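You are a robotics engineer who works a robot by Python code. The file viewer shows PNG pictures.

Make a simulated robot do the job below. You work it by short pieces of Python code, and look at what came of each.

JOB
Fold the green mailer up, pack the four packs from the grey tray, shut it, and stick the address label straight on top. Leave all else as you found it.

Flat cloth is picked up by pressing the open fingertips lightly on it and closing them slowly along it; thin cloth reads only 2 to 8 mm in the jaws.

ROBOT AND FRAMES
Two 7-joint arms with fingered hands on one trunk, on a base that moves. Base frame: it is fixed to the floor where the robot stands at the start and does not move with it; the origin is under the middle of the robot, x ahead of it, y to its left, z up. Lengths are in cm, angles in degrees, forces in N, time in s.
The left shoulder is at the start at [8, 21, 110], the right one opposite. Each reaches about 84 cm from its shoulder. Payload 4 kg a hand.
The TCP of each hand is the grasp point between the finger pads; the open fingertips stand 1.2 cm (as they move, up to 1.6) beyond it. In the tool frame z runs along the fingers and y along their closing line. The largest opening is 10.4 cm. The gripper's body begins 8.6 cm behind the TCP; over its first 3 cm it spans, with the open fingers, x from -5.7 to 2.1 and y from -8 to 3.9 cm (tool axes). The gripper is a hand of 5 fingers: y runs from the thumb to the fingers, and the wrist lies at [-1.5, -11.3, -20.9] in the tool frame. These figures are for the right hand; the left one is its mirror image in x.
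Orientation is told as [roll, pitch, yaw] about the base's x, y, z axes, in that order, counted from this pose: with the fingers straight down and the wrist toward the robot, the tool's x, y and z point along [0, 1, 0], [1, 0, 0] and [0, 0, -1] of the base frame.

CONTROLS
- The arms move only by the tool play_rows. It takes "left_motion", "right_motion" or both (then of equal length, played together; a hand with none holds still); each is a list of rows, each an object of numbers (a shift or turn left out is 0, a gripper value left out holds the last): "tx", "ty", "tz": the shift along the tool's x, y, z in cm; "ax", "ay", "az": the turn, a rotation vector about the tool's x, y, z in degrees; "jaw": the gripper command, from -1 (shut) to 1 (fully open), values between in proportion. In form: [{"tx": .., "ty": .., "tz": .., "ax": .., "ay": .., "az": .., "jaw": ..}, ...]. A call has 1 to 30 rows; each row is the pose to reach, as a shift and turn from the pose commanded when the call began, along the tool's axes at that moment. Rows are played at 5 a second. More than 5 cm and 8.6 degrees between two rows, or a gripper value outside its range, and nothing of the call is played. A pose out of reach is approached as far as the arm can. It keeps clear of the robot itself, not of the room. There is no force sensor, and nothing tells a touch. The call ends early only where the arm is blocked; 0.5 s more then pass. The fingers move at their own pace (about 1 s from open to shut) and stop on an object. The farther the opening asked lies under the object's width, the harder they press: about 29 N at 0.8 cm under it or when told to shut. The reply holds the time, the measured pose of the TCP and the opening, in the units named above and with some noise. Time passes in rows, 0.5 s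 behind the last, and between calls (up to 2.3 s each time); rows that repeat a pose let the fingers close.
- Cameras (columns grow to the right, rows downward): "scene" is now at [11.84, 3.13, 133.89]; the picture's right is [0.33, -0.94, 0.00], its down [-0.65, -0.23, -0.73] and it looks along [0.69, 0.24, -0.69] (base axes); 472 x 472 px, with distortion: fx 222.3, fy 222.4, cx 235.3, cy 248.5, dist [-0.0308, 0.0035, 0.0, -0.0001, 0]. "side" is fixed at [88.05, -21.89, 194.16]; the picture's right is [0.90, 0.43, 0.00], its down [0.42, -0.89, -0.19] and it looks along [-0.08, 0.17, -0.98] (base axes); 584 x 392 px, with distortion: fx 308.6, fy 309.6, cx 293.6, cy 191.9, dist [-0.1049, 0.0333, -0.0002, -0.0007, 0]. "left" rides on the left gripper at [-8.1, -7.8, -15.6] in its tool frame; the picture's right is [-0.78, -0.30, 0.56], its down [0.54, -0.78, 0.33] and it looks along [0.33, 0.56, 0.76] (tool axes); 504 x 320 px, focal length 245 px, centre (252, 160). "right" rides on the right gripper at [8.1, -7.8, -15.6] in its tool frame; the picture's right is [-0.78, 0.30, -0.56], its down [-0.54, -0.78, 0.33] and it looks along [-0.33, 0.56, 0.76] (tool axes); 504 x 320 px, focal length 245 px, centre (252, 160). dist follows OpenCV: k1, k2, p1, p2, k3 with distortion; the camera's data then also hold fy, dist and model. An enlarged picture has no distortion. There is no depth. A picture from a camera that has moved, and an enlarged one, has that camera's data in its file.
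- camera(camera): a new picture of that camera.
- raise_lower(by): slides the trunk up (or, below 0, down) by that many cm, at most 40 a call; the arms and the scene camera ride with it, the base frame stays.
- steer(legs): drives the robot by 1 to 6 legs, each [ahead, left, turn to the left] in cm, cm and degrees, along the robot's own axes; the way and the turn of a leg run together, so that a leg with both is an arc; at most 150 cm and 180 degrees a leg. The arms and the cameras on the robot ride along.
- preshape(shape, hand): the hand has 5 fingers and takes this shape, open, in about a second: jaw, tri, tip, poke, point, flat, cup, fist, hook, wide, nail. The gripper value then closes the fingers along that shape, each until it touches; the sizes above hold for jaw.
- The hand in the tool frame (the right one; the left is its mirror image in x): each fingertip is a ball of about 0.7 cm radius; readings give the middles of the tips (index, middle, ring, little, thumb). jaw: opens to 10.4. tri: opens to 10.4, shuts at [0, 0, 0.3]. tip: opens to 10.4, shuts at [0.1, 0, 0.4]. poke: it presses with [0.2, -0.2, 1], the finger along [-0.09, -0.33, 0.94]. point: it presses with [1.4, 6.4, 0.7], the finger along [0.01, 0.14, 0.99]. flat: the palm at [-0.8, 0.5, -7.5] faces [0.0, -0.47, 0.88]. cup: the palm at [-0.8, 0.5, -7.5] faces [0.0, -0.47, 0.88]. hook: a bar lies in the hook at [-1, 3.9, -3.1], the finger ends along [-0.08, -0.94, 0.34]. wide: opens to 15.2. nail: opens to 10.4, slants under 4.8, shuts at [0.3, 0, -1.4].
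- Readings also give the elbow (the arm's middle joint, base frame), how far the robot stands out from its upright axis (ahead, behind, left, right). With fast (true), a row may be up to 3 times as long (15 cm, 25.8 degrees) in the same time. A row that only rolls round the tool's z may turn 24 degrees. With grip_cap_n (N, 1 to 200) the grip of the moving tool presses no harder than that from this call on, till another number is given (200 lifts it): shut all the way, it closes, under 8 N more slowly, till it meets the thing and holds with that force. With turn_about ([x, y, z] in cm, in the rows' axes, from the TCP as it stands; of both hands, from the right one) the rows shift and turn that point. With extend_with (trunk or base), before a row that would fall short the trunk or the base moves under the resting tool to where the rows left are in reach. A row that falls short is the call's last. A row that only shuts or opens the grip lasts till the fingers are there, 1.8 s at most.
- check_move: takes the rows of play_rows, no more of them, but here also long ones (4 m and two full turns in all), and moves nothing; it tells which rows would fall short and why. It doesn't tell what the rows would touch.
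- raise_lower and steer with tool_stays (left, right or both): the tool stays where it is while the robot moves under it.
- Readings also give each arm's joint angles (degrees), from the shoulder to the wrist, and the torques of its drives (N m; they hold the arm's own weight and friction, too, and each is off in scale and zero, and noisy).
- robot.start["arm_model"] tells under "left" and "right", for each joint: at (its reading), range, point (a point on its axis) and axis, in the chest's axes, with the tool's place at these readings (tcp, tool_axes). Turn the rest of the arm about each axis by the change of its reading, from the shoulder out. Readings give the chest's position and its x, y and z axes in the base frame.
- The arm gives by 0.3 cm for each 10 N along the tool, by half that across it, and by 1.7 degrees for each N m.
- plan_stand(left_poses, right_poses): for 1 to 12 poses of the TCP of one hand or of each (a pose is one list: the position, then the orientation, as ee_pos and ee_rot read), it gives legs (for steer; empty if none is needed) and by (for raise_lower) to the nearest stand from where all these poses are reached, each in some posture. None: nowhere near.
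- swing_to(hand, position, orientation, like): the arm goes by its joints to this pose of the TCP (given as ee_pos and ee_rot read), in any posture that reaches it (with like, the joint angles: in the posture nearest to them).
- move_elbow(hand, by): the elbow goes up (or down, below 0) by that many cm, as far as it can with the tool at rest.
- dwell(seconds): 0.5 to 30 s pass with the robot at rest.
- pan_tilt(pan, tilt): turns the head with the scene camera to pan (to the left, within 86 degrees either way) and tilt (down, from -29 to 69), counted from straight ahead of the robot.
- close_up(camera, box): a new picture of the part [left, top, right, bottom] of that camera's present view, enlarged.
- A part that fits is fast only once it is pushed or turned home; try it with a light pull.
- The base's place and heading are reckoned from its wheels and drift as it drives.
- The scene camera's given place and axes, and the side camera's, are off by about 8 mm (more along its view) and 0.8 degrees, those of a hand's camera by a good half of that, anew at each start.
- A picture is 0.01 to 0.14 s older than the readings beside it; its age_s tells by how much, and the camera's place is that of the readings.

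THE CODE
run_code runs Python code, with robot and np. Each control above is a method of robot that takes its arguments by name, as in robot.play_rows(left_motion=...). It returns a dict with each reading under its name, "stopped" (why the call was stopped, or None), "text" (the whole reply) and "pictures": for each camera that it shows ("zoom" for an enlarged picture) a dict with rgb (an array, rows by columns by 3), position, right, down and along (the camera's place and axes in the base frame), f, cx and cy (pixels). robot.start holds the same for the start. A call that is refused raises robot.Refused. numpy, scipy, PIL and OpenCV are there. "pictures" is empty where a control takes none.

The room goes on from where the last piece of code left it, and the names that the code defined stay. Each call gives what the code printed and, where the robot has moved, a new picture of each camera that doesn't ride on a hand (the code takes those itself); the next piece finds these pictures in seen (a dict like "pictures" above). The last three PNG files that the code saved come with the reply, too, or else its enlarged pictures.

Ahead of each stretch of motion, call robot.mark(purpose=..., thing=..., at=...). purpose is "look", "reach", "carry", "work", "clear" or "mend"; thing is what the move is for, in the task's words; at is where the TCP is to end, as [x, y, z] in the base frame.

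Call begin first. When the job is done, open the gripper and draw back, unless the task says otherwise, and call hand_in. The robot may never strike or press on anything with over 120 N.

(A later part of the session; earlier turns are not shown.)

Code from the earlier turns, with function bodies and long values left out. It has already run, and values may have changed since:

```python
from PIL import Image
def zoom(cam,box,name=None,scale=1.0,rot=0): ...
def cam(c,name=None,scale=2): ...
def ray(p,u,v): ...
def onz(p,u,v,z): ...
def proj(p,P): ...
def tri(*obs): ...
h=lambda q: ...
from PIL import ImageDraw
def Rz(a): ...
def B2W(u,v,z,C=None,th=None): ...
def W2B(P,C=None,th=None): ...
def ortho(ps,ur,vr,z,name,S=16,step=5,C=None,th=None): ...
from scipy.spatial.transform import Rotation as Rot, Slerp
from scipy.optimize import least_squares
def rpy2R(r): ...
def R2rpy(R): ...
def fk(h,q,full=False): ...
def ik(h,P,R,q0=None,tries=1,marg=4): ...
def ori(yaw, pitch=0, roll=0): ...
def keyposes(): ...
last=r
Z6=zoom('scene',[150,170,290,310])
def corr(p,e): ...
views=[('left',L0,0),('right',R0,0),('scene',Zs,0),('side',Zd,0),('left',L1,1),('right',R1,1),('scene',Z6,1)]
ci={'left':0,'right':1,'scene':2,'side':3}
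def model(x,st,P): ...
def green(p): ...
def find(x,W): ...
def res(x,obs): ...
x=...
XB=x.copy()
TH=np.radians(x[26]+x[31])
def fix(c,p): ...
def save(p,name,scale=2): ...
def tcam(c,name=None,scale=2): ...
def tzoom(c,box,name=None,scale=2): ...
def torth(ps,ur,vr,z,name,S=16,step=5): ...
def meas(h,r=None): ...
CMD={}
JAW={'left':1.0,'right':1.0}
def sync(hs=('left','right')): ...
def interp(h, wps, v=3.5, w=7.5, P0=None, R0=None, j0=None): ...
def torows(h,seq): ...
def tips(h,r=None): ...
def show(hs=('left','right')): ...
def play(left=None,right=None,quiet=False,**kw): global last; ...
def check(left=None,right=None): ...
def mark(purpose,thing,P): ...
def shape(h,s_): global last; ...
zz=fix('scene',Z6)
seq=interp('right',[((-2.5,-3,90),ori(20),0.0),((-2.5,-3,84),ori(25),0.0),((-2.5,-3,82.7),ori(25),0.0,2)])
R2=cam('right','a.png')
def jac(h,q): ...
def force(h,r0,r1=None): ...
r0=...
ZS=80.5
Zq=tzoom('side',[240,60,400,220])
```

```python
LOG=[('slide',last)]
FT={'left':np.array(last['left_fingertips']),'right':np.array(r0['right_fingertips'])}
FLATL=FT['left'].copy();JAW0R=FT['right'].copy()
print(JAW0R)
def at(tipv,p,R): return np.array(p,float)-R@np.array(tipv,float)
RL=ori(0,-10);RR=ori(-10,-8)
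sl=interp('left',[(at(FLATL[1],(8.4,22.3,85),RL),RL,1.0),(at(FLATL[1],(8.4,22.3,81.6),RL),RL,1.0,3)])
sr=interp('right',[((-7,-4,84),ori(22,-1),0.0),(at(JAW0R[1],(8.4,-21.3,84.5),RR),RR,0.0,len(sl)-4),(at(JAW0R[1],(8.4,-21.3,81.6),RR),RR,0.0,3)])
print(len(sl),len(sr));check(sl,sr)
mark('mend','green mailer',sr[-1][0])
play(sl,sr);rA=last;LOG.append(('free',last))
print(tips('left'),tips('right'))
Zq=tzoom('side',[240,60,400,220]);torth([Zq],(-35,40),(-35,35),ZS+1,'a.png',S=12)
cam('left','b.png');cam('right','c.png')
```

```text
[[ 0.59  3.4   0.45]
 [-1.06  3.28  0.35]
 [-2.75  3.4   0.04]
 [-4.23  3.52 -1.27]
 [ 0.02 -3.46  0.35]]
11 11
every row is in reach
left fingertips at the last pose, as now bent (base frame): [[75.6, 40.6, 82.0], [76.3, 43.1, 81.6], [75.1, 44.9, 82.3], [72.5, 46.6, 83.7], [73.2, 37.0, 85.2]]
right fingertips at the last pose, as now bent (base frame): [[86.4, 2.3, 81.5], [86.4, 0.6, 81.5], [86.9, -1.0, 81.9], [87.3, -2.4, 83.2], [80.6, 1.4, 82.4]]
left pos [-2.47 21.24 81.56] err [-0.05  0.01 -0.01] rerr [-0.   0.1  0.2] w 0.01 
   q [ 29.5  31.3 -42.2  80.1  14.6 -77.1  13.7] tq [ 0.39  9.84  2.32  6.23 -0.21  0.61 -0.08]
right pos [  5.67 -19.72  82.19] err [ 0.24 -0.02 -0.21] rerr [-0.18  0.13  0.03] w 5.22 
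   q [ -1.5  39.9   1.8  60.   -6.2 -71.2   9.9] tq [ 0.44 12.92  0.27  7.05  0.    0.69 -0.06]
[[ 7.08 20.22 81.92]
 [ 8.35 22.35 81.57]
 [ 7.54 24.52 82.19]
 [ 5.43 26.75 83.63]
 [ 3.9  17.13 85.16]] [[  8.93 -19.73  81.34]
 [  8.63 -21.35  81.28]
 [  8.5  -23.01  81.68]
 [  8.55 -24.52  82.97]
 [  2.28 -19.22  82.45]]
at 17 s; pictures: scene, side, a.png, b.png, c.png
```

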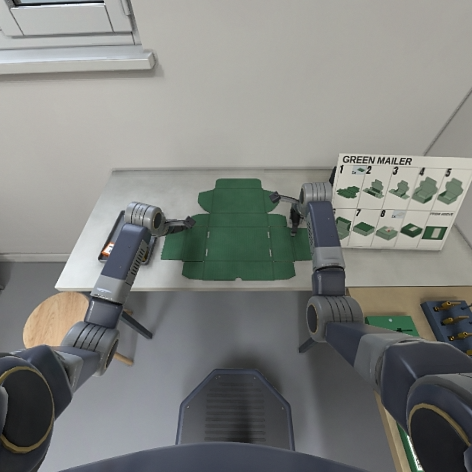

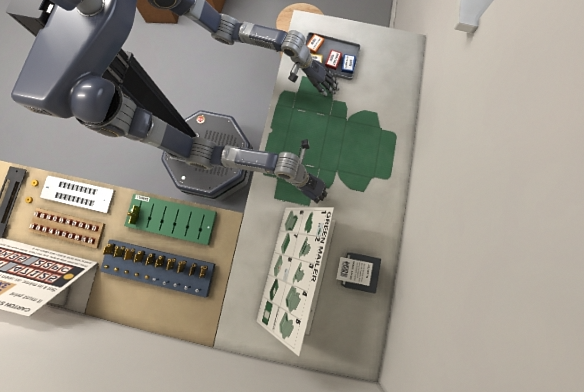

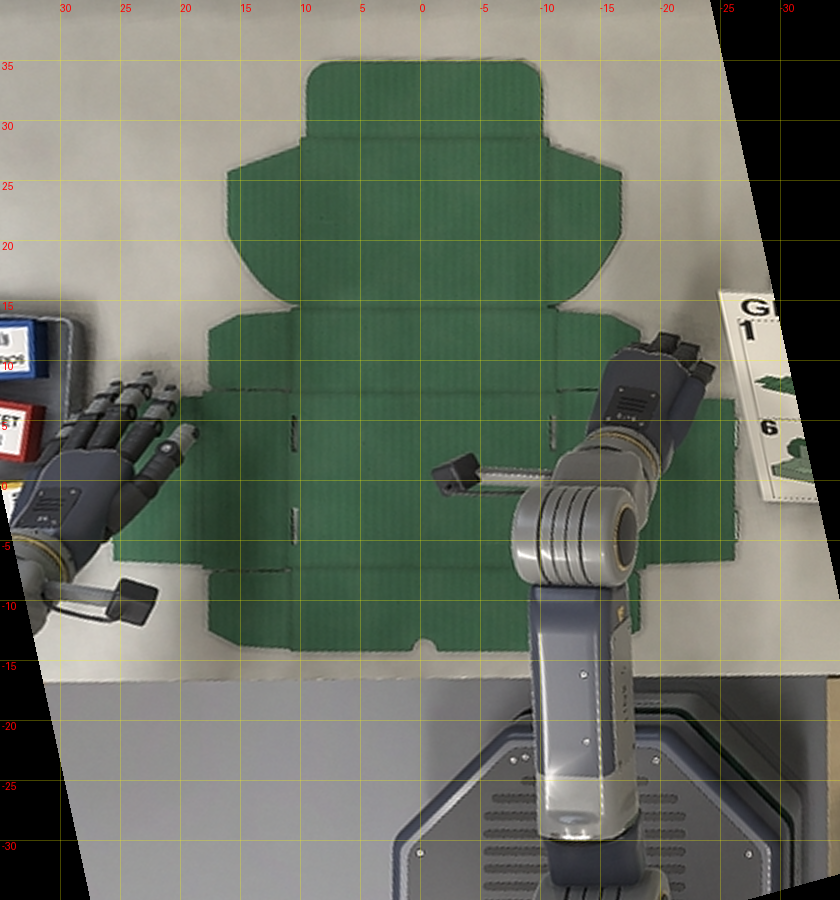

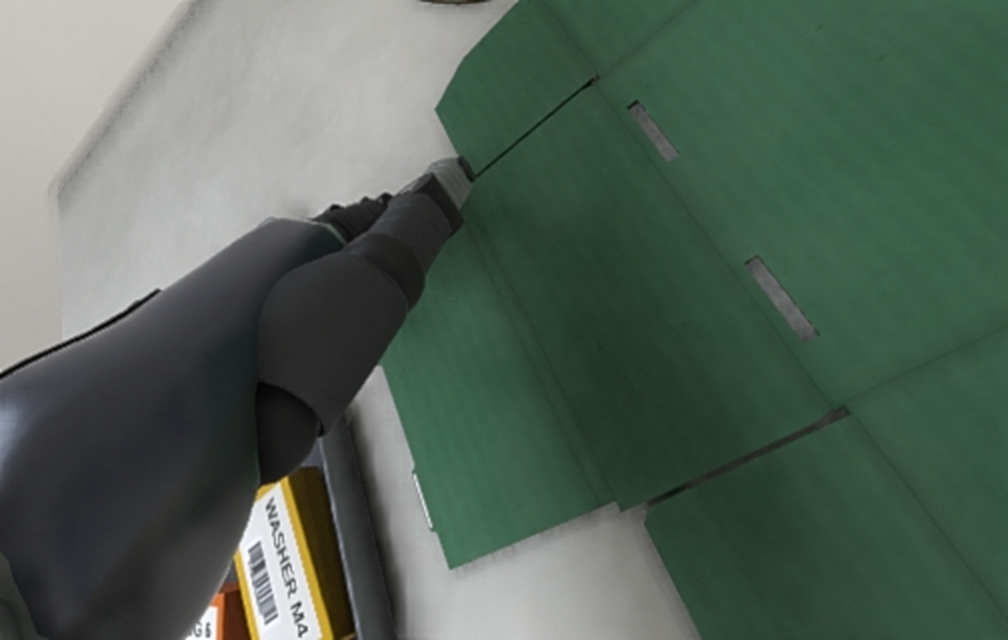

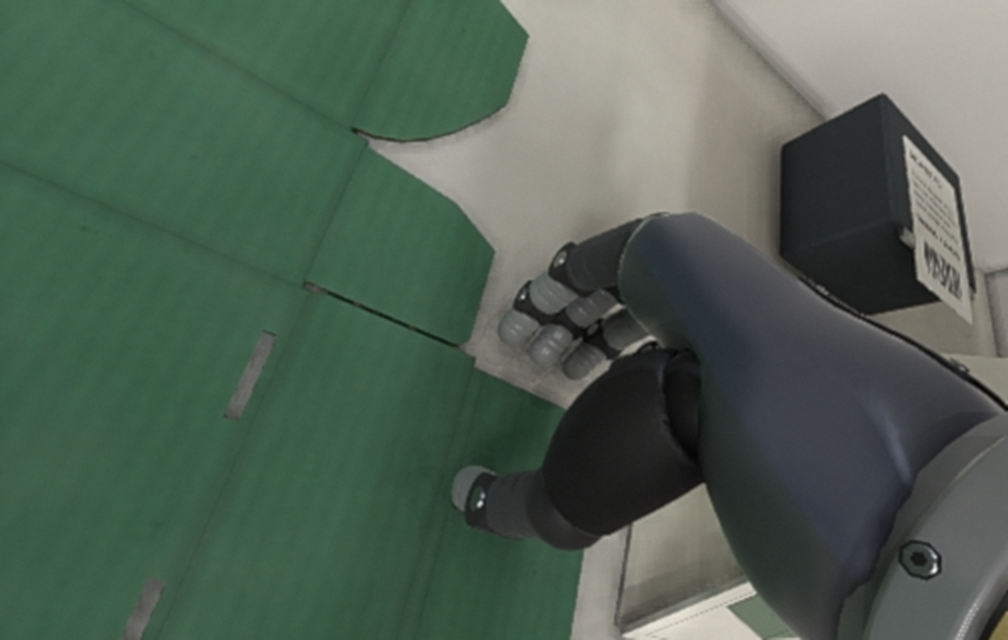

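```python
RD=tcam('right');RDz=tzoom('right',[380,40,500,170])
def rel(h,d,n=1,j=None,R=None): return (CMD[h][0]+np.array(d,float),R,j,n)
mark('carry','green mailer',CMD['right'][0]+[-4,0,-0.35])
play(interp('left',[rel('left',(-0.1,0,-0.65)),rel('left',(-1.1,0,-0.65),1),rel('left',(-4.5,0,-0.65),3)]),interp('right',[rel('right',(-0.35,0,-0.33)),rel('right',(-1.35,0,-0.33),1),rel('right',(-4.8,0,-0.33),3)]))
print(tips('left'),tips('right'));print(force('left',rA),force('right',rA))
Zq=tzoom('side',[240,60,400,220]);torth([Zq],(-35,40),(-35,35),ZS,'a.png',S=12)
```

```text
left pos [-7.07 21.21 80.95] err [-0.15 -0.02  0.03] rerr [-0.   0.1  0.2] w 9.6 
   q [ 34.4  22.1 -43.3  89.9  10.2 -79.3  11.3] tq [-0.34  8.59  1.93  5.91 -0.07  0.6  -0.01]
right pos [  0.51 -19.63  82.08] err [-0.12  0.07  0.01] rerr [-0.2   0.03  0.03] w 5.22 
   q [ -1.9  30.5   1.8  73.8  -6.  -75.6   9.6] tq [ 0.5  11.53  0.21  6.55  0.02  0.7  -0.09]
[[ 2.81 20.01 81.77]
 [ 3.75 22.32 80.96]
 [ 2.94 24.48 81.58]
 [ 0.45 26.65 82.75]
 [-0.7  17.1  84.55]] [[  3.77 -19.64  81.23]
 [  3.48 -21.26  81.18]
 [  3.35 -22.92  81.58]
 [  3.39 -24.43  82.86]
 [ -2.88 -19.13  82.33]]
[0.37 1.5  1.64] [0.47 0.04 1.9 ]
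at 18 s; pictures: scene, side, a.png
```

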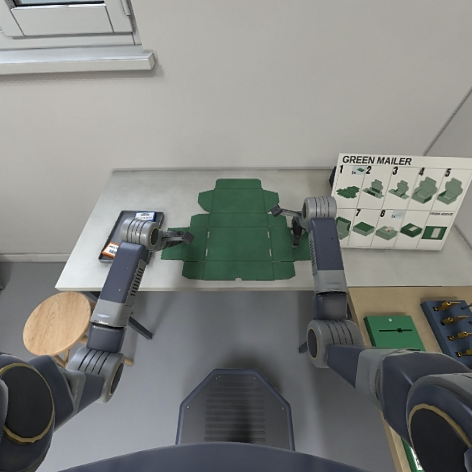

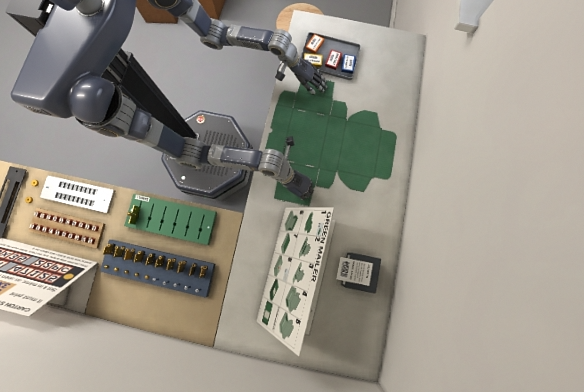

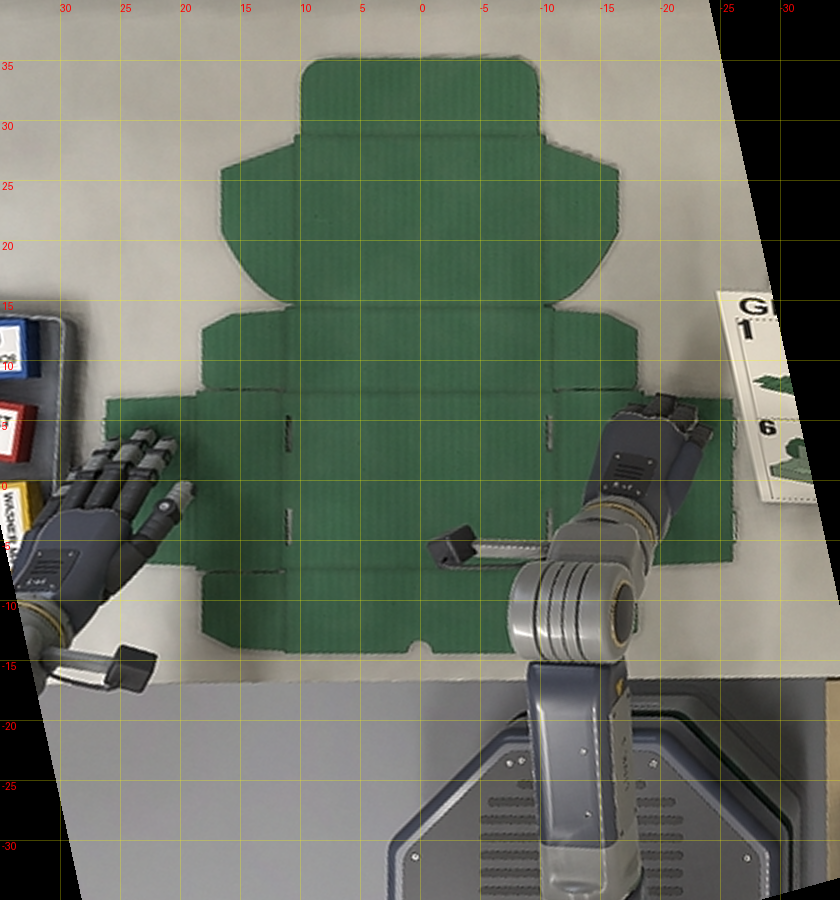

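```python
rB=last;LOG.append(('free?',last))
mark('mend','green mailer',CMD['right'][0]+[0,0,-0.5])
done={'left':False,'right':False}
for k in range(4):
    a={h_:interp(h_,[rel(h_,(0,0,-0.22))]) for h_ in done if not done[h_]}
    if not a: break
    play(**a)
    for h_ in a:
        F=force(h_,rB);print(h_,'F',F,'tips z',tips(h_)[:,2],np.array(last[h_+'_fingertips'])[1])
        if F[2]>3: done[h_]=True
```

```text
left pos [-6.93 21.17 80.78] err [-0.01 -0.06  0.08] rerr [-0.   0.   0.1] w 0.0 
   q [ 34.4  21.8 -43.3  89.7   9.9 -78.6  11.1] tq [ 0.1   7.53  1.75  5.49 -0.14  0.55 -0.05]
right pos [  0.79 -19.82  81.93] err [ 0.15 -0.12  0.08] rerr [-0.31 -0.05  0.04] w 5.22 
   q [ -1.8  30.5   1.9  73.5  -5.9 -75.2   9.5] tq [ 0.47  9.82  0.07  6.1  -0.08  0.4  -0.09]
left F [ 1.21 -0.43  1.35] tips z [81.62 80.86 81.43 82.78 84.39] [ 1.09 10.7  -1.97]
right F [ 2.17 -0.06  1.18] tips z [81.09 81.04 81.44 82.73 82.17] [-1.09  3.3   0.45]
left pos [-7.06 21.28 80.63] err [-0.14  0.05  0.15] rerr [ 0.2  -0.5   0.07] w 0.0 
   q [ 34.6  21.2 -43.3  89.7   9.6 -77.9  10.9] tq [ 0.32  6.8   1.61  4.77 -0.16  0.31 -0.07]
right pos [  0.86 -19.7   81.97] err [ 0.23 -0.    0.34] rerr [-0.15 -0.28  0.01] w 5.15 
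   q [ -1.8  30.5   1.9  73.4  -5.9 -74.7   9.6] tq [ 0.84  8.58  0.3   4.54 -0.16  0.09 -0.15]
left F [ 1.74 -0.8   3.14] tips z [81.55 80.95 81.38 82.76 84.28] [ 0.99 10.76 -2.12]
right F [0.78 0.62 5.15] tips z [81.12 81.08 81.48 82.76 82.2 ] [-1.09  3.3   0.45]
at 20 s; pictures: scene, side
```

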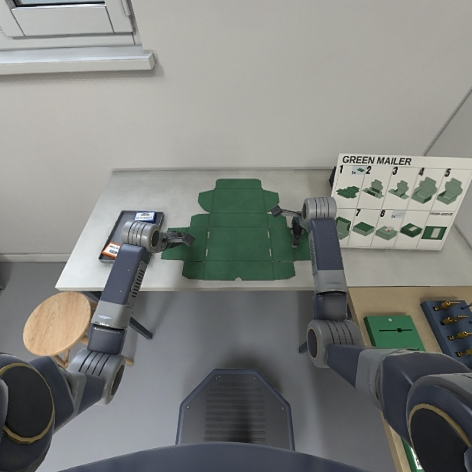

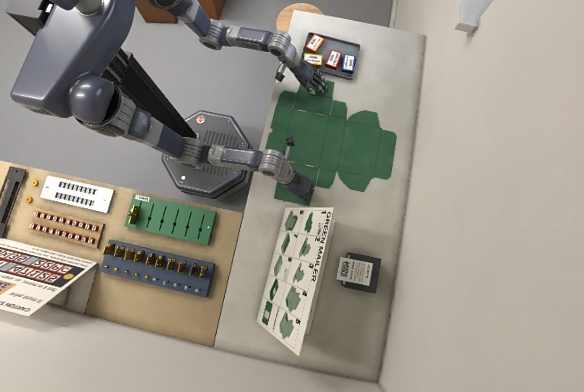

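```python
ZS=80.3;ZT=80.1
LOG.append(('press',last));rC=last
mark('carry','green mailer',CMD['right'][0]+[-4,0,0])
play(**{h_:interp(h_,[rel(h_,(-0.8,0,0)),rel(h_,(-4,0,0),3)]) for h_ in ('left','right')})
LOG.append(('slide',last))
print(tips('left'),tips('right'));print(force('left',rB),force('right',rB))
Zq=tzoom('side',[240,60,400,220]);torth([Zq],(-35,40),(-35,35),ZS,'a.png',S=12)
```

```text
left pos [-10.95  21.14  80.62] err [-0.03 -0.09  0.14] rerr [ 0.2  -0.7  -0.03] w 0.0 
   q [ 38.8  12.6 -43.4  98.2   5.6 -79.7   6.7] tq [-0.07  5.45  1.09  4.3  -0.04 -0.09  0.  ]
right pos [ -3.06 -19.65  81.88] err [0.31 0.05 0.25] rerr [-0.12 -0.69  0.  ] w 5.27 
   q [ -2.1  23.3   1.9  83.4  -5.7 -77.3   9.5] tq [ 0.24  6.54  0.21  3.7   0.02 -0.63 -0.22]
[[-1.08 19.9  81.57]
 [-0.08 22.19 80.82]
 [-0.94 24.37 81.4 ]
 [-3.48 26.48 82.51]
 [-4.65 16.99 84.3 ]] [[  0.18 -19.63  81.02]
 [ -0.08 -21.28  81.01]
 [ -0.22 -22.94  81.41]
 [ -0.2  -24.45  82.69]
 [ -6.46 -19.15  82.09]]
[4.07 0.44 4.22] [ 4.19 -0.35  6.77]
at 21 s; pictures: scene, side, a.png
```

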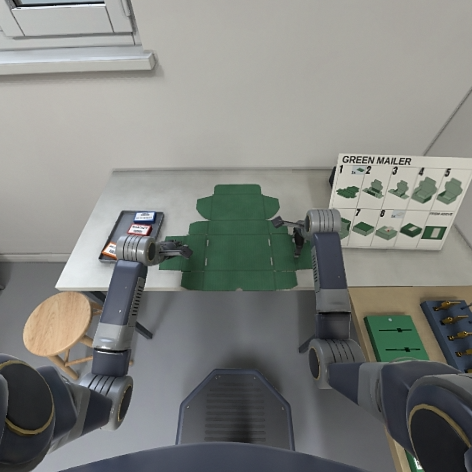

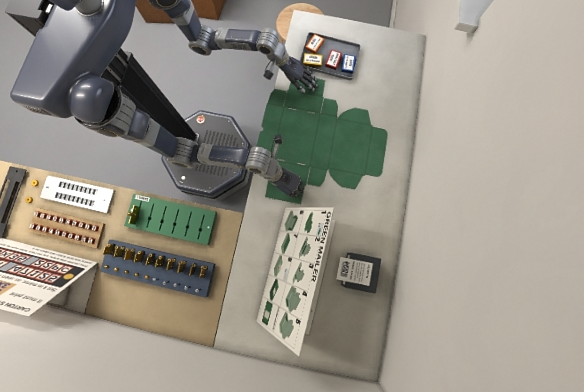

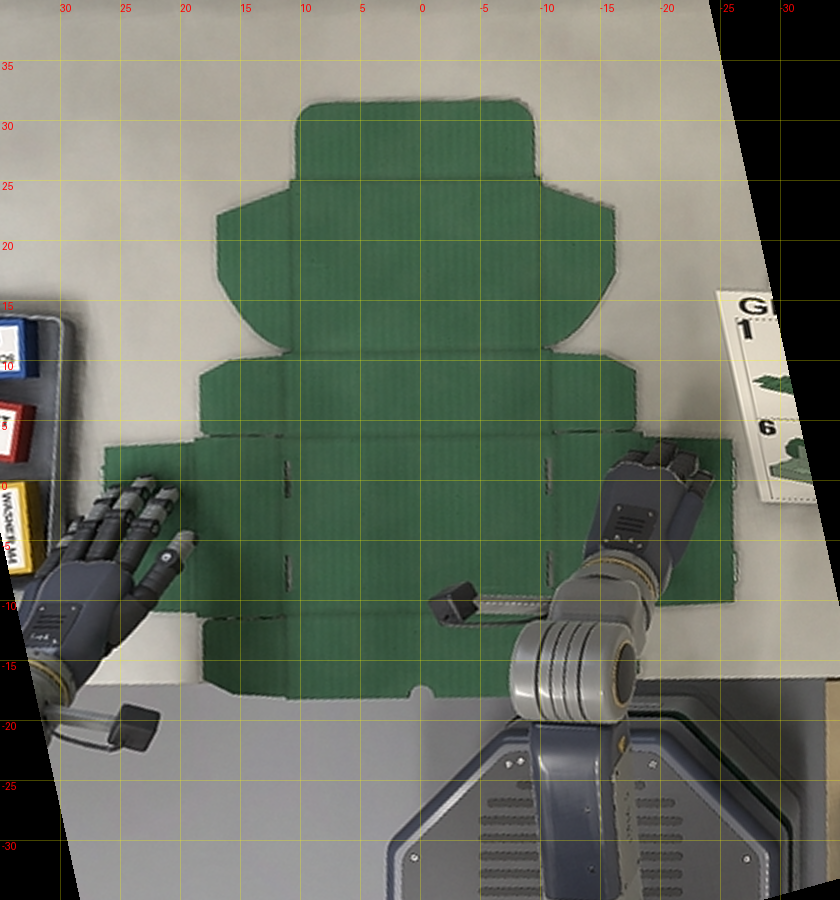

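```python
mark('carry','green mailer',CMD['right'][0]+[-10.7,0,0])
play(left=interp('left',[rel('left',(-10.55,0,0),6)]),right=interp('right',[rel('right',(-10.75,0,0),6)]))
print(tips('left'),tips('right'))
# refit the cameras with the touched height
views.append(('right',R2,1))
res0=res
def res(x,obs): return np.r_[res0(x,obs),(x[27]-80.3)/0.05]
x=XB.copy();x[27]=80.3
for W in (1.0,0.7,0.7):
    obs=find(x,W);s_=least_squares(res,x,args=(obs,),loss='soft_l1');x=s_.x
print(x[:24].reshape(4,6));print(x[24:32],x[28]*100, np.median(np.abs(s_.fun)))
XB=x.copy()
print('blank at start in T',W2B(np.r_[x[24:26]+x[29:31],0]),x[26]+x[31]-np.degrees(TH))
Zq=tzoom('side',[220,60,380,220]);torth([Zq],(-35,30),(-35,35),ZS,'a.png',S=14)
Zr=tzoom('scene',[150,180,320,350],'b.png');torth([Zr],(-35,30),(-35,35),ZS,'c.png',S=14)
```

```text
left pos [-21.46  21.28  80.52] err [0.01 0.05 0.04] rerr [ 0.1  -0.7  -0.02] w 0.0 
   q [ 47.8 -14.9 -38.  116.9  -3.5 -77.8 -12.7] tq [-0.04  0.99 -0.14  4.44 -0.23 -0.04  0.  ]
right pos [-13.87 -19.91  81.91] err [ 0.25 -0.21  0.28] rerr [-0.2  -0.57 -0.09] w 5.25 
   q [ -2.4   3.9   1.9 106.2  -5.2 -80.8   9.5] tq [ 0.23  3.65  0.14  3.92  0.08 -0.36 -0.16]
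[[-11.59  20.05  81.48]
 [-10.55  22.27  80.8 ]
 [-11.45  24.52  81.3 ]
 [-13.69  26.84  82.7 ]
 [-15.16  17.14  84.2 ]] [[-10.63 -19.9   81.04]
 [-10.9  -21.55  81.04]
 [-11.04 -23.21  81.44]
 [-11.01 -24.71  82.72]
 [-17.26 -19.41  82.12]]
[[ 0.97 -0.51  0.16 -0.6  -0.22  0.59]
 [ 0.09  0.35 -0.11 -0.3   0.27  0.04]
 [ 0.95 -0.02  1.08 -0.09 -0.45 -0.19]
 [-0.12  0.66 -0.4   0.04 -0.02 -0.14]]
[73.46 19.22 13.41 80.31  1.    0.05 -0.33 -0.36] 100.29324810932665 0.13943470790056414
blank at start in T [-0.02 -0.55  0.  ] -0.2505103012215155
at 23 s; pictures: scene, side, a.png, b.png, c.png
```

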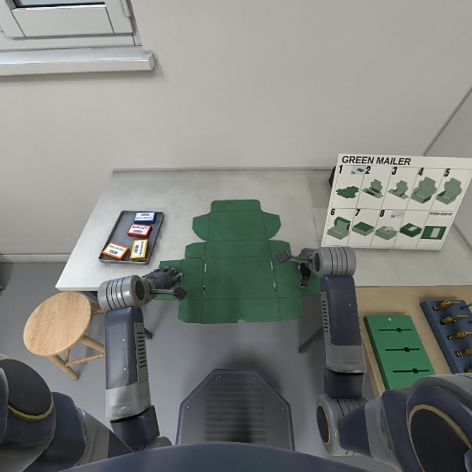

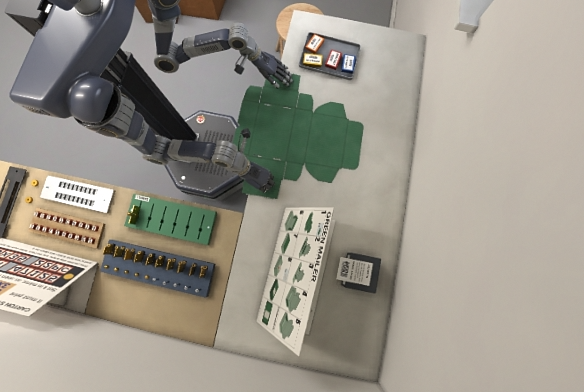

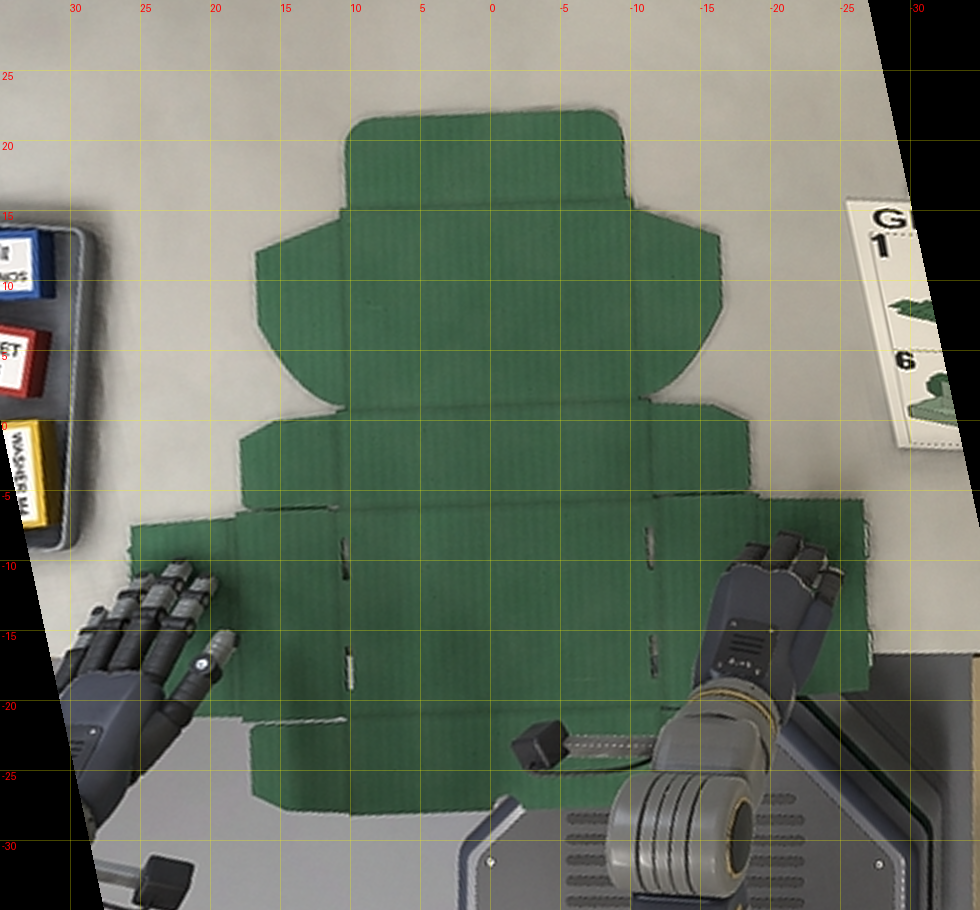

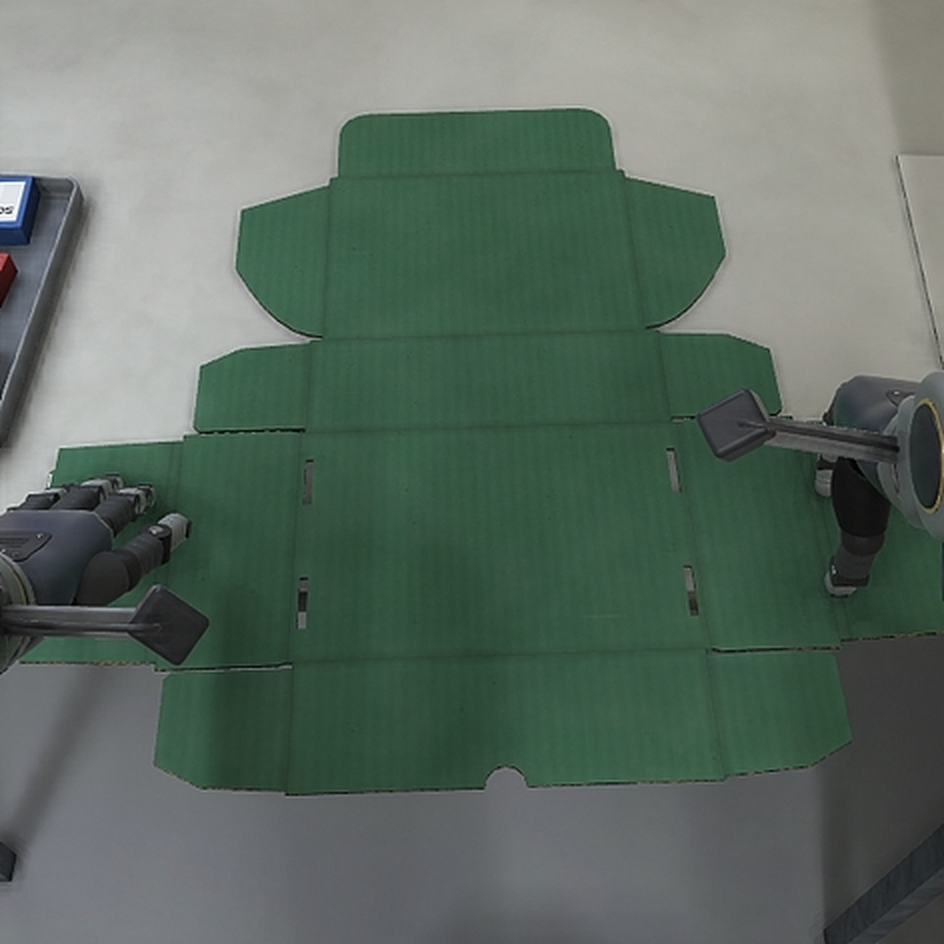

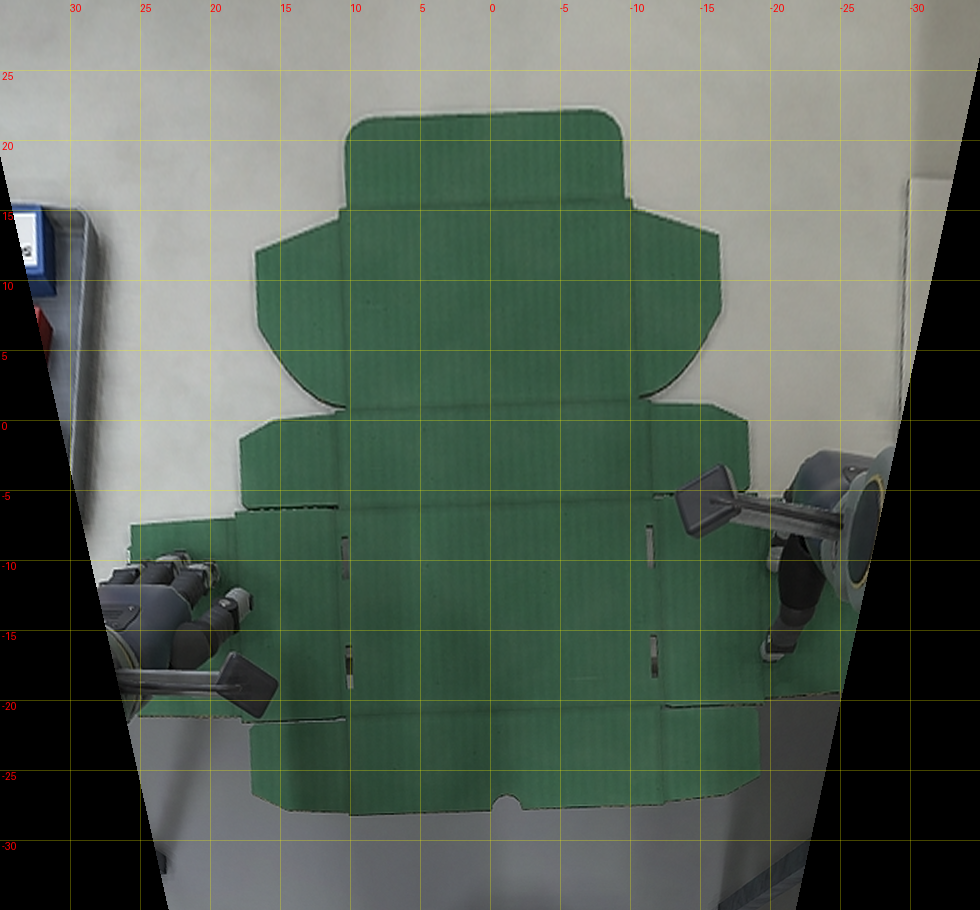

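```python
BX=[-13.4,-0.7,2.0]
def bp(u,v,z): return Rz(np.radians(BX[2]))@np.array([u,v,0.])+np.array([BX[0],BX[1],ZS+z])
def bo(yaw,pitch=0,roll=0): return ori(yaw+BX[2],pitch,roll)
def tb(P): return (np.array(P)-np.array([BX[0],BX[1],ZS]))@Rz(np.radians(BX[2]))
def rotabout(P,R,c,rv):
    Q=Rot.from_rotvec(np.radians(rv)).as_matrix();return np.array(c)+Q@(np.array(P)-c),Q@R
RH=bo(25,-1.3);PH=bp(-3.1,-3,1.05)
RL=bo(-90,0);PL=at(FLATL[1],bp(14,21.5,2.0),RL)
sl=interp('left',[(CMD['left'][0]+[0.3,0.3,2.5],ori(-4,-9),1.0),(at(FLATL[1],bp(11,22,6.0),bo(-78,-2)),bo(-78,-2),1.0),(PL,RL,1.0,2)],v=4.2,w=8.2)
sr=interp('right',[(CMD['right'][0]+[0,0.5,2.2],ori(-7,-7),0.0),(PH+[0,0,2.2],RH,0.0,7),(PH+[0,0,0.6],RH,0.0,2),(PH,RH,0.0,2)])
print(len(sl),len(sr));check(sl,sr)
mark('reach','green mailer',PH)
play(sl,sr);print(tb(tips('right')),tb(tips('left')))
EDGE=np.array([-16.85,-3,ZT])
sr=[(*rotabout(PH,RH,EDGE,[0,-a,0]),0.0) for a in (3,7,11,15)]
mark('work','green mailer',sr[-1][0])
play(right=sr);print(tb(tips('right')))
Zq=tzoom('side',[220,60,380,220],'a.png');Zr=tzoom('scene',[150,170,320,340],'b.png');Lq=tcam('left','c.png')
```

```text
12 12
every row is in reach
left fingertips at the last pose, as now bent (base frame): [[65.8, 40.5, 82.9], [68.2, 40.0, 82.4], [70.1, 41.5, 82.8], [71.7, 44.5, 83.7], [62.0, 43.6, 85.1]]
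right fingertips at the last pose, as now bent (base frame): [[60.5, 14.5, 80.7], [61.6, 13.2, 80.8], [62.8, 12.0, 81.2], [63.9, 11.1, 82.5], [55.8, 9.7, 81.0]]
left pos [-1.7  32.1  80.28] err [-0.1   0.22 -0.11] rerr [ 0.1 -0.1  0. ] w 0.0 
   q [  31.9   56.8  -32.6   27.9   62.8  -91.4 -107.2] tq [ 0.45 13.98  1.93  5.16  0.8  -0.25 -0.03]
right pos [-16.33  -3.68  81.44] err [0.06 0.13 0.09] rerr [-0.04 -0.36  0.41] w 5.25 
   q [-12.9   0.6  -9.1 106.4   3.5 -71.   -5.9] tq [ 1.1   3.57  0.83  4.54 -0.18  0.32 -0.17]
[[-0.34 -0.95  0.63]
 [ 0.39 -2.5   0.84]
 [ 1.22 -3.9   1.05]
 [ 1.98 -5.17  2.36]
 [-6.09 -4.44  0.97]] [[11.63 22.79  2.34]
 [13.77 22.08  1.43]
 [16.08 22.62  2.35]
 [18.4  25.06  3.38]
 [ 8.7  26.75  4.62]]
right pos [-16.7   -3.81  81.63] err [ 0.03 -0.    0.2 ] rerr [-0.11  0.21  0.05] w 5.34 
   q [-14.5 -11.2 -10.9 110.4  -6.2 -50.2  -3.7] tq [ 0.53  2.23  0.32  5.22 -0.1   0.48 -0.07]
[[-0.51 -0.97  1.53]
 [-0.01 -2.63  1.89]
 [ 0.72 -4.04  2.31]
 [ 1.13 -5.3   3.78]
 [-6.34 -4.54  0.42]]
at 27 s; pictures: scene, side, a.png, b.png, c.png
```

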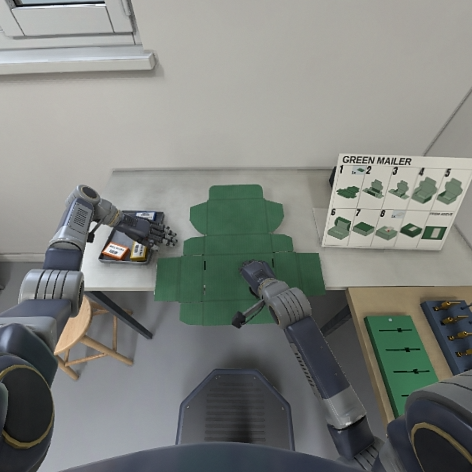

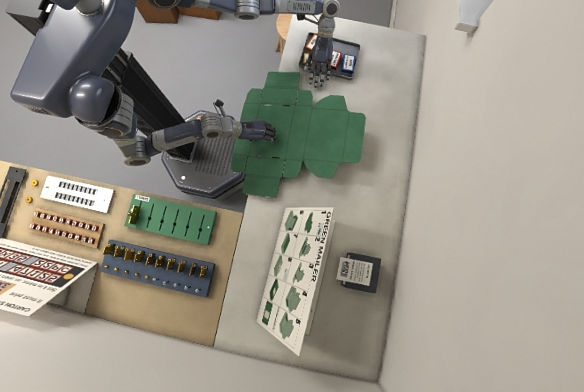

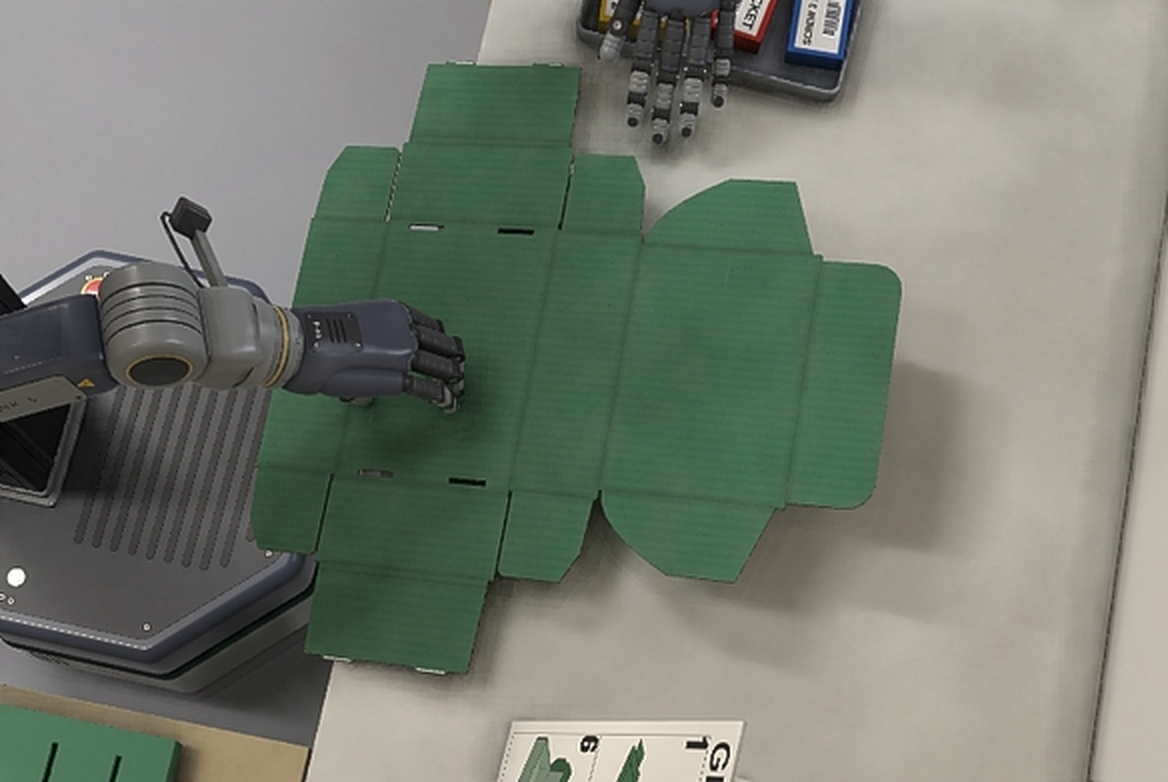

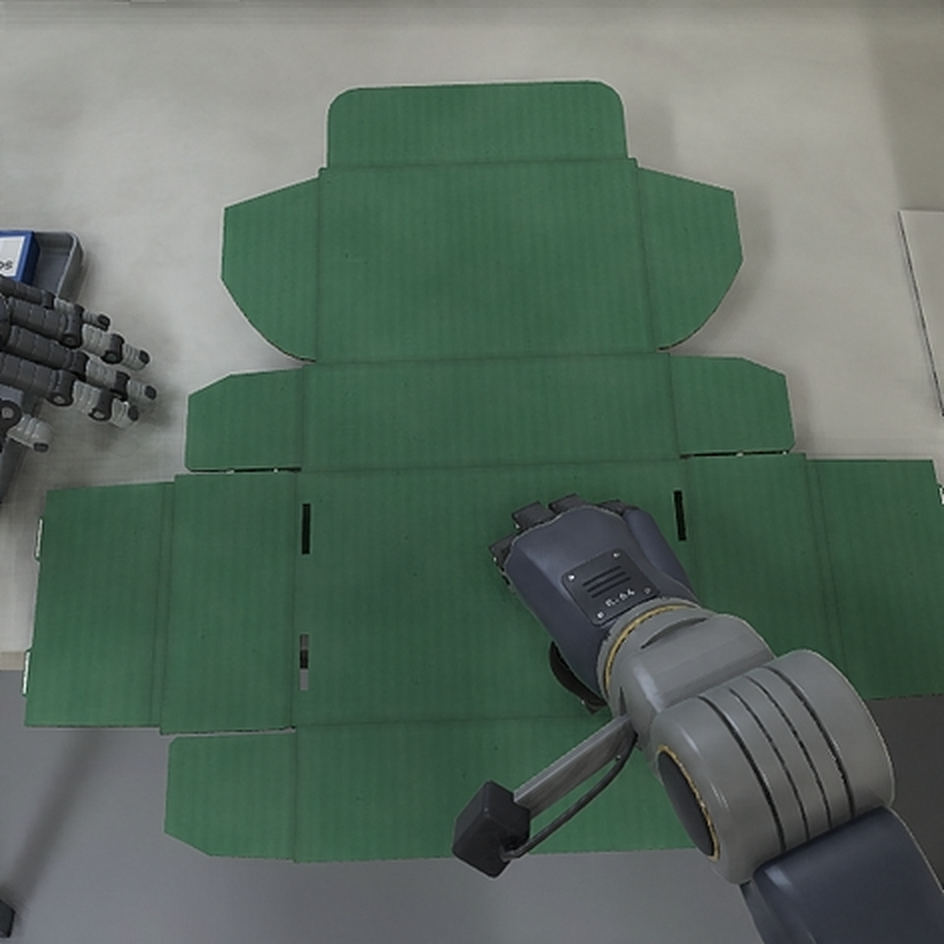

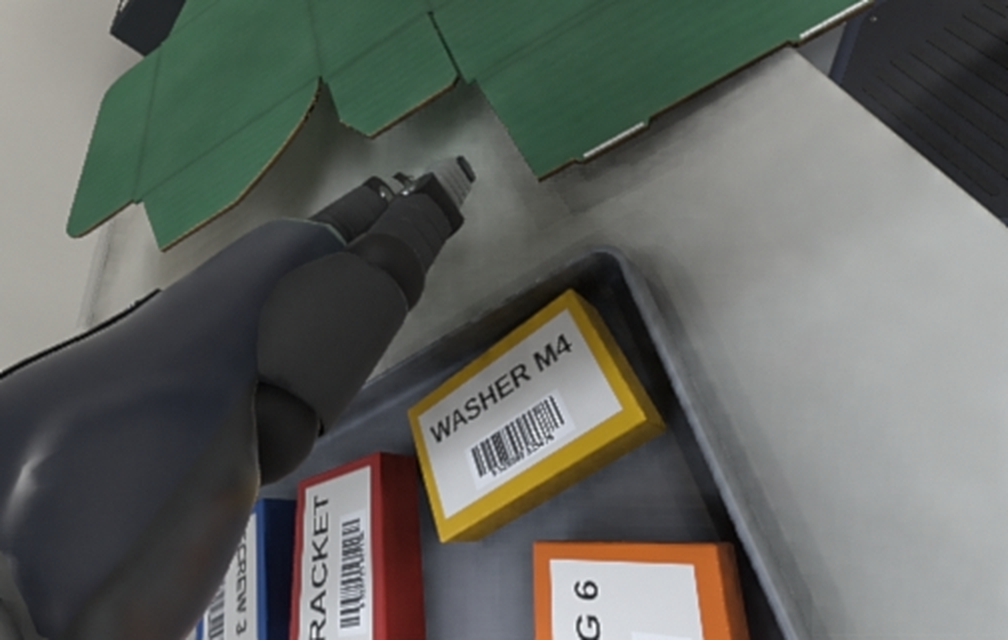

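```python
def mir(P): return [(a,-b) for a,b in P]
PAN={'base':(None,None,None,[(-7.4,11.45),(7.35,11.45),(7.35,-11.45),(-7.4,-11.45)]),
 'front':('base',(-7.4,0),(0,1),[(-7.4,11.2),(-14.45,11.2),(-14.45,1.05),(-13.4,0),(-14.45,-1.05),(-14.45,-11.2),(-7.4,-11.2)]),
 'back':('base',(7.35,0),(0,-1),[(7.35,11.2),(14.35,11.2),(14.35,-11.2),(7.35,-11.2)]),
 'lid':('back',(14.35,0),(0,-1),[(14.35,10.4),(28.65,10.4),(28.65,-10.4),(14.35,-10.4)]),
 'tuck':('lid',(28.65,0),(0,-1),[(28.65,9.95),(33.1,9.95),(34.5,9.35),(35.1,7.95),(35.1,-7.95),(34.5,-9.35),(33.1,-9.95),(28.65,-9.95)])}
for sfx,sg in (('L',1),('R',-1)):
    m_=(lambda P:P) if sg==1 else mir
    PAN['fe'+sfx]=('front',(0,11.2*sg),(sg,0),m_([(-7.75,11.2),(-7.75,17.75),(-8.1,18.1),(-12.7,18.1),(-14.0,15.6),(-14.3,11.2)]))
    PAN['be'+sfx]=('back',(0,11.2*sg),(sg,0),m_([(7.65,11.2),(7.65,17.75),(8.0,18.1),(12.55,18.1),(13.85,15.6),(14.15,11.2)]))
    PAN['wing'+sfx]=('lid',(0,10.4*sg),(sg,0),m_([(14.5,10.4),(14.7,11.3),(15.3,12.5),(16.3,13.6),(18.2,15.1),(20.6,16.5),(25.8,16.5),(28.0,10.4)]))
    PAN['side'+sfx]=('base',(0,11.45*sg),(sg,0),m_([(-7.45,11.45),(-7.45,18.55),(7.4,18.55),(7.4,11.45)]))
    PAN['rim'+sfx]=('side'+sfx,(0,18.55*sg),(sg,0),m_([(-7.1,18.55),(-7.1,19.2),(7.05,19.2),(7.05,18.55)]))
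    PAN['in'+sfx]=('rim'+sfx,(0,19.2*sg),(sg,0),m_([(-7.1,19.2),(-6.8,26.05),(6.75,26.05),(7.05,19.2)]))
ST=dict(u=-13.4,v=-0.7,z=80.2,yaw=2.0,tilt=0.,roll=0.,**{k:0. for k in PAN if k!='base'})
def pT(n,S):
    if n=='base':
        return Rz(np.radians(S['yaw']))@Rot.from_euler('xy',[S['roll'],-S['tilt']],degrees=True).as_matrix(),np.array([S['u'],S['v'],S['z']])
    par,c,a,_=PAN[n];R,t=pT(par,S);c=np.r_[c,0.];Q=Rot.from_rotvec(np.r_[a,0.]*np.radians(S[n])).as_matrix()
    return R@Q,t+R@(c-Q@c)
def pp(n,uv,S=None,off=0.):
    R,t=pT(n,ST if S is None else S);uv=np.atleast_2d(uv);return np.c_[uv,np.full(len(uv),off)]@R.T+t
def overlay(p,name,S=None,scale=2,extra=None):
    im=Image.fromarray(p['rgb']).resize((p['rgb'].shape[1]*scale,p['rgb'].shape[0]*scale),Image.LANCZOS);d=ImageDraw.Draw(im,'RGBA')
    for n in PAN:
        P=pp(n,PAN[n][3]+PAN[n][3][:1],S)
        if ((P-p['position'])@p['along']).min()<1: continue
        q=(proj(p,P)+.5)*scale-.5;d.line([tuple(a) for a in q],fill=(255,60,255,170),width=1)
    if extra is not None:
        for P,r_ in extra:
            q=(proj(p,P)[0]+.5)*scale-.5;rr=r_*p['f']*scale/((P-p['position'])@p['along']);d.ellipse([q[0]-rr,q[1]-rr,q[0]+rr,q[1]+rr],outline=(255,255,0,200))
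    im.save(name)
def fit(obs,keys,S=None,scale=2,prior=None):
    S=dict(ST if S is None else S);x0=np.array([S[k] for k in keys],float)
    def f(x):
        S.update(zip(keys,x));o=[]
        for p,px,n,uv in obs: o+=list((proj(p,pp(n,uv,S))[0]+.5)*scale-.5-px)
        return np.r_[o,(x-x0)*0.01]
    s_=least_squares(f,x0);f(s_.x);print({k:round(float(S[k]),2) for k in keys},'res',np.round(s_.fun[:-len(keys)],1));return S
obs=[(Zq,(428,65),'inL',(-6.8,26.05)),(Zq,(581,68),'inL',(6.75,26.05)),(Zq,(305,654),'inR',(-6.8,-26.05)),(Zq,(468,673),'inR',(6.75,-26.05)),(Zq,(795,182),'wingL',(25.8,16.5)),(Zq,(737,583),'wingR',(25.8,-16.5)),(Zq,(636,156),'beL',(12.55,18.1)),
 (Zr,(48,491),'inL',(6.75,26.05)),(Zr,(26,726),'inL',(-6.8,26.05)),(Zr,(933,461),'inR',(6.75,-26.05)),(Zr,(225,209),'wingL',(25.8,16.5)),(Zr,(734,191),'wingR',(25.8,-16.5)),(Zr,(189,394),'beL',(12.55,18.1)),(Zr,(296,862),'front',(-14.45,11.2)),
 (Lq,(540,180),'inL',(6.75,26.05)),(Lq,(164,250),'wingL',(25.8,16.5)),(Lq,(372,137),'beL',(12.55,18.1))]
ST=fit(obs,['u','v','z','yaw','tilt','back','lid'])
# hand models as spheres (right hand; left mirrored)
def chain(pts,rs,n=4):
    o=[]
    for i in range(len(pts)-1):
        for t in np.linspace(0,1,n,endpoint=False): o.append((np.array(pts[i])*(1-t)+np.array(pts[i+1])*t,rs[i]*(1-t)+rs[i+1]*t))
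    o.append((np.array(pts[-1],float),rs[-1]));return o
MCP=[(1.1,2.0,-6.0),(-0.9,2.1,-6.0),(-2.9,1.8,-6.1),(-4.6,1.2,-6.4)]
def body():
    o=[]
    for m_ in MCP: o+=chain([m_,(-1.5+(m_[0]+1.7)*0.6,-3.5,-10.3)],[1.2,1.9],3)
    o+=chain([(-1.5,-4.5,-11.8),(-1.5,-7,-15.3),(-1.5,-11.3,-20.9)],[3.0,4.0,4.8],2)
    o+=[(np.array([8.5,-8.3,-16.3]),2.0)]+chain([(8.1,-8.3,-16.3),(2,-7.5,-15.8)],[1.0,1.0],3)
    return o
def handflat():
    o=body()
    for m_,t in zip(MCP,FLATL[:4]*[-1,1,1]): o+=chain([m_,t],[0.95,0.72],10)
    o+=chain([(1.0,-3.3,-9.0),(3.0,0.3,-7.0),FLATL[4]*[-1,1,1]],[1.9,1.3,0.8],5)
    return o
def spheres(h,mod,P,R):
    C=np.array([c for c,_ in mod])*([1,1,1] if h=='right' else [-1,1,1]);return C@R.T+P,np.array([r_ for _,r_ in mod])
HF=handflat()
Zh=tzoom('side',[285,0,365,100]);Zh2=tzoom('scene',[80,180,190,290])
ex=list(zip(*spheres('left',HF,*meas('left'))))
overlay(Zh,'a.png',extra=ex);overlay(Zh2,'b.png',extra=ex);overlay(Lq,'c.png')
```

```text
{'u': -13.49, 'v': -0.83, 'z': 81.02, 'yaw': 2.39, 'tilt': 12.17, 'back': 1.55, 'lid': -1.31} res [-1.5 -0.4 -1.5  0.7  1.5 -1.   1.4  1.1 -2.6 -1.1 -4.1 -2.1 -3.8  0.6  1.9  1.   0.6 -0.8 -5.2 -0.  -0.5  0.4 -3.   2.7  0.8  2.8  0.8 -0.1 -6.9
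  0.2  0.2 -1.6 -1.8  0.7]
at 27 s; pictures: a.png, b.png, c.png
```

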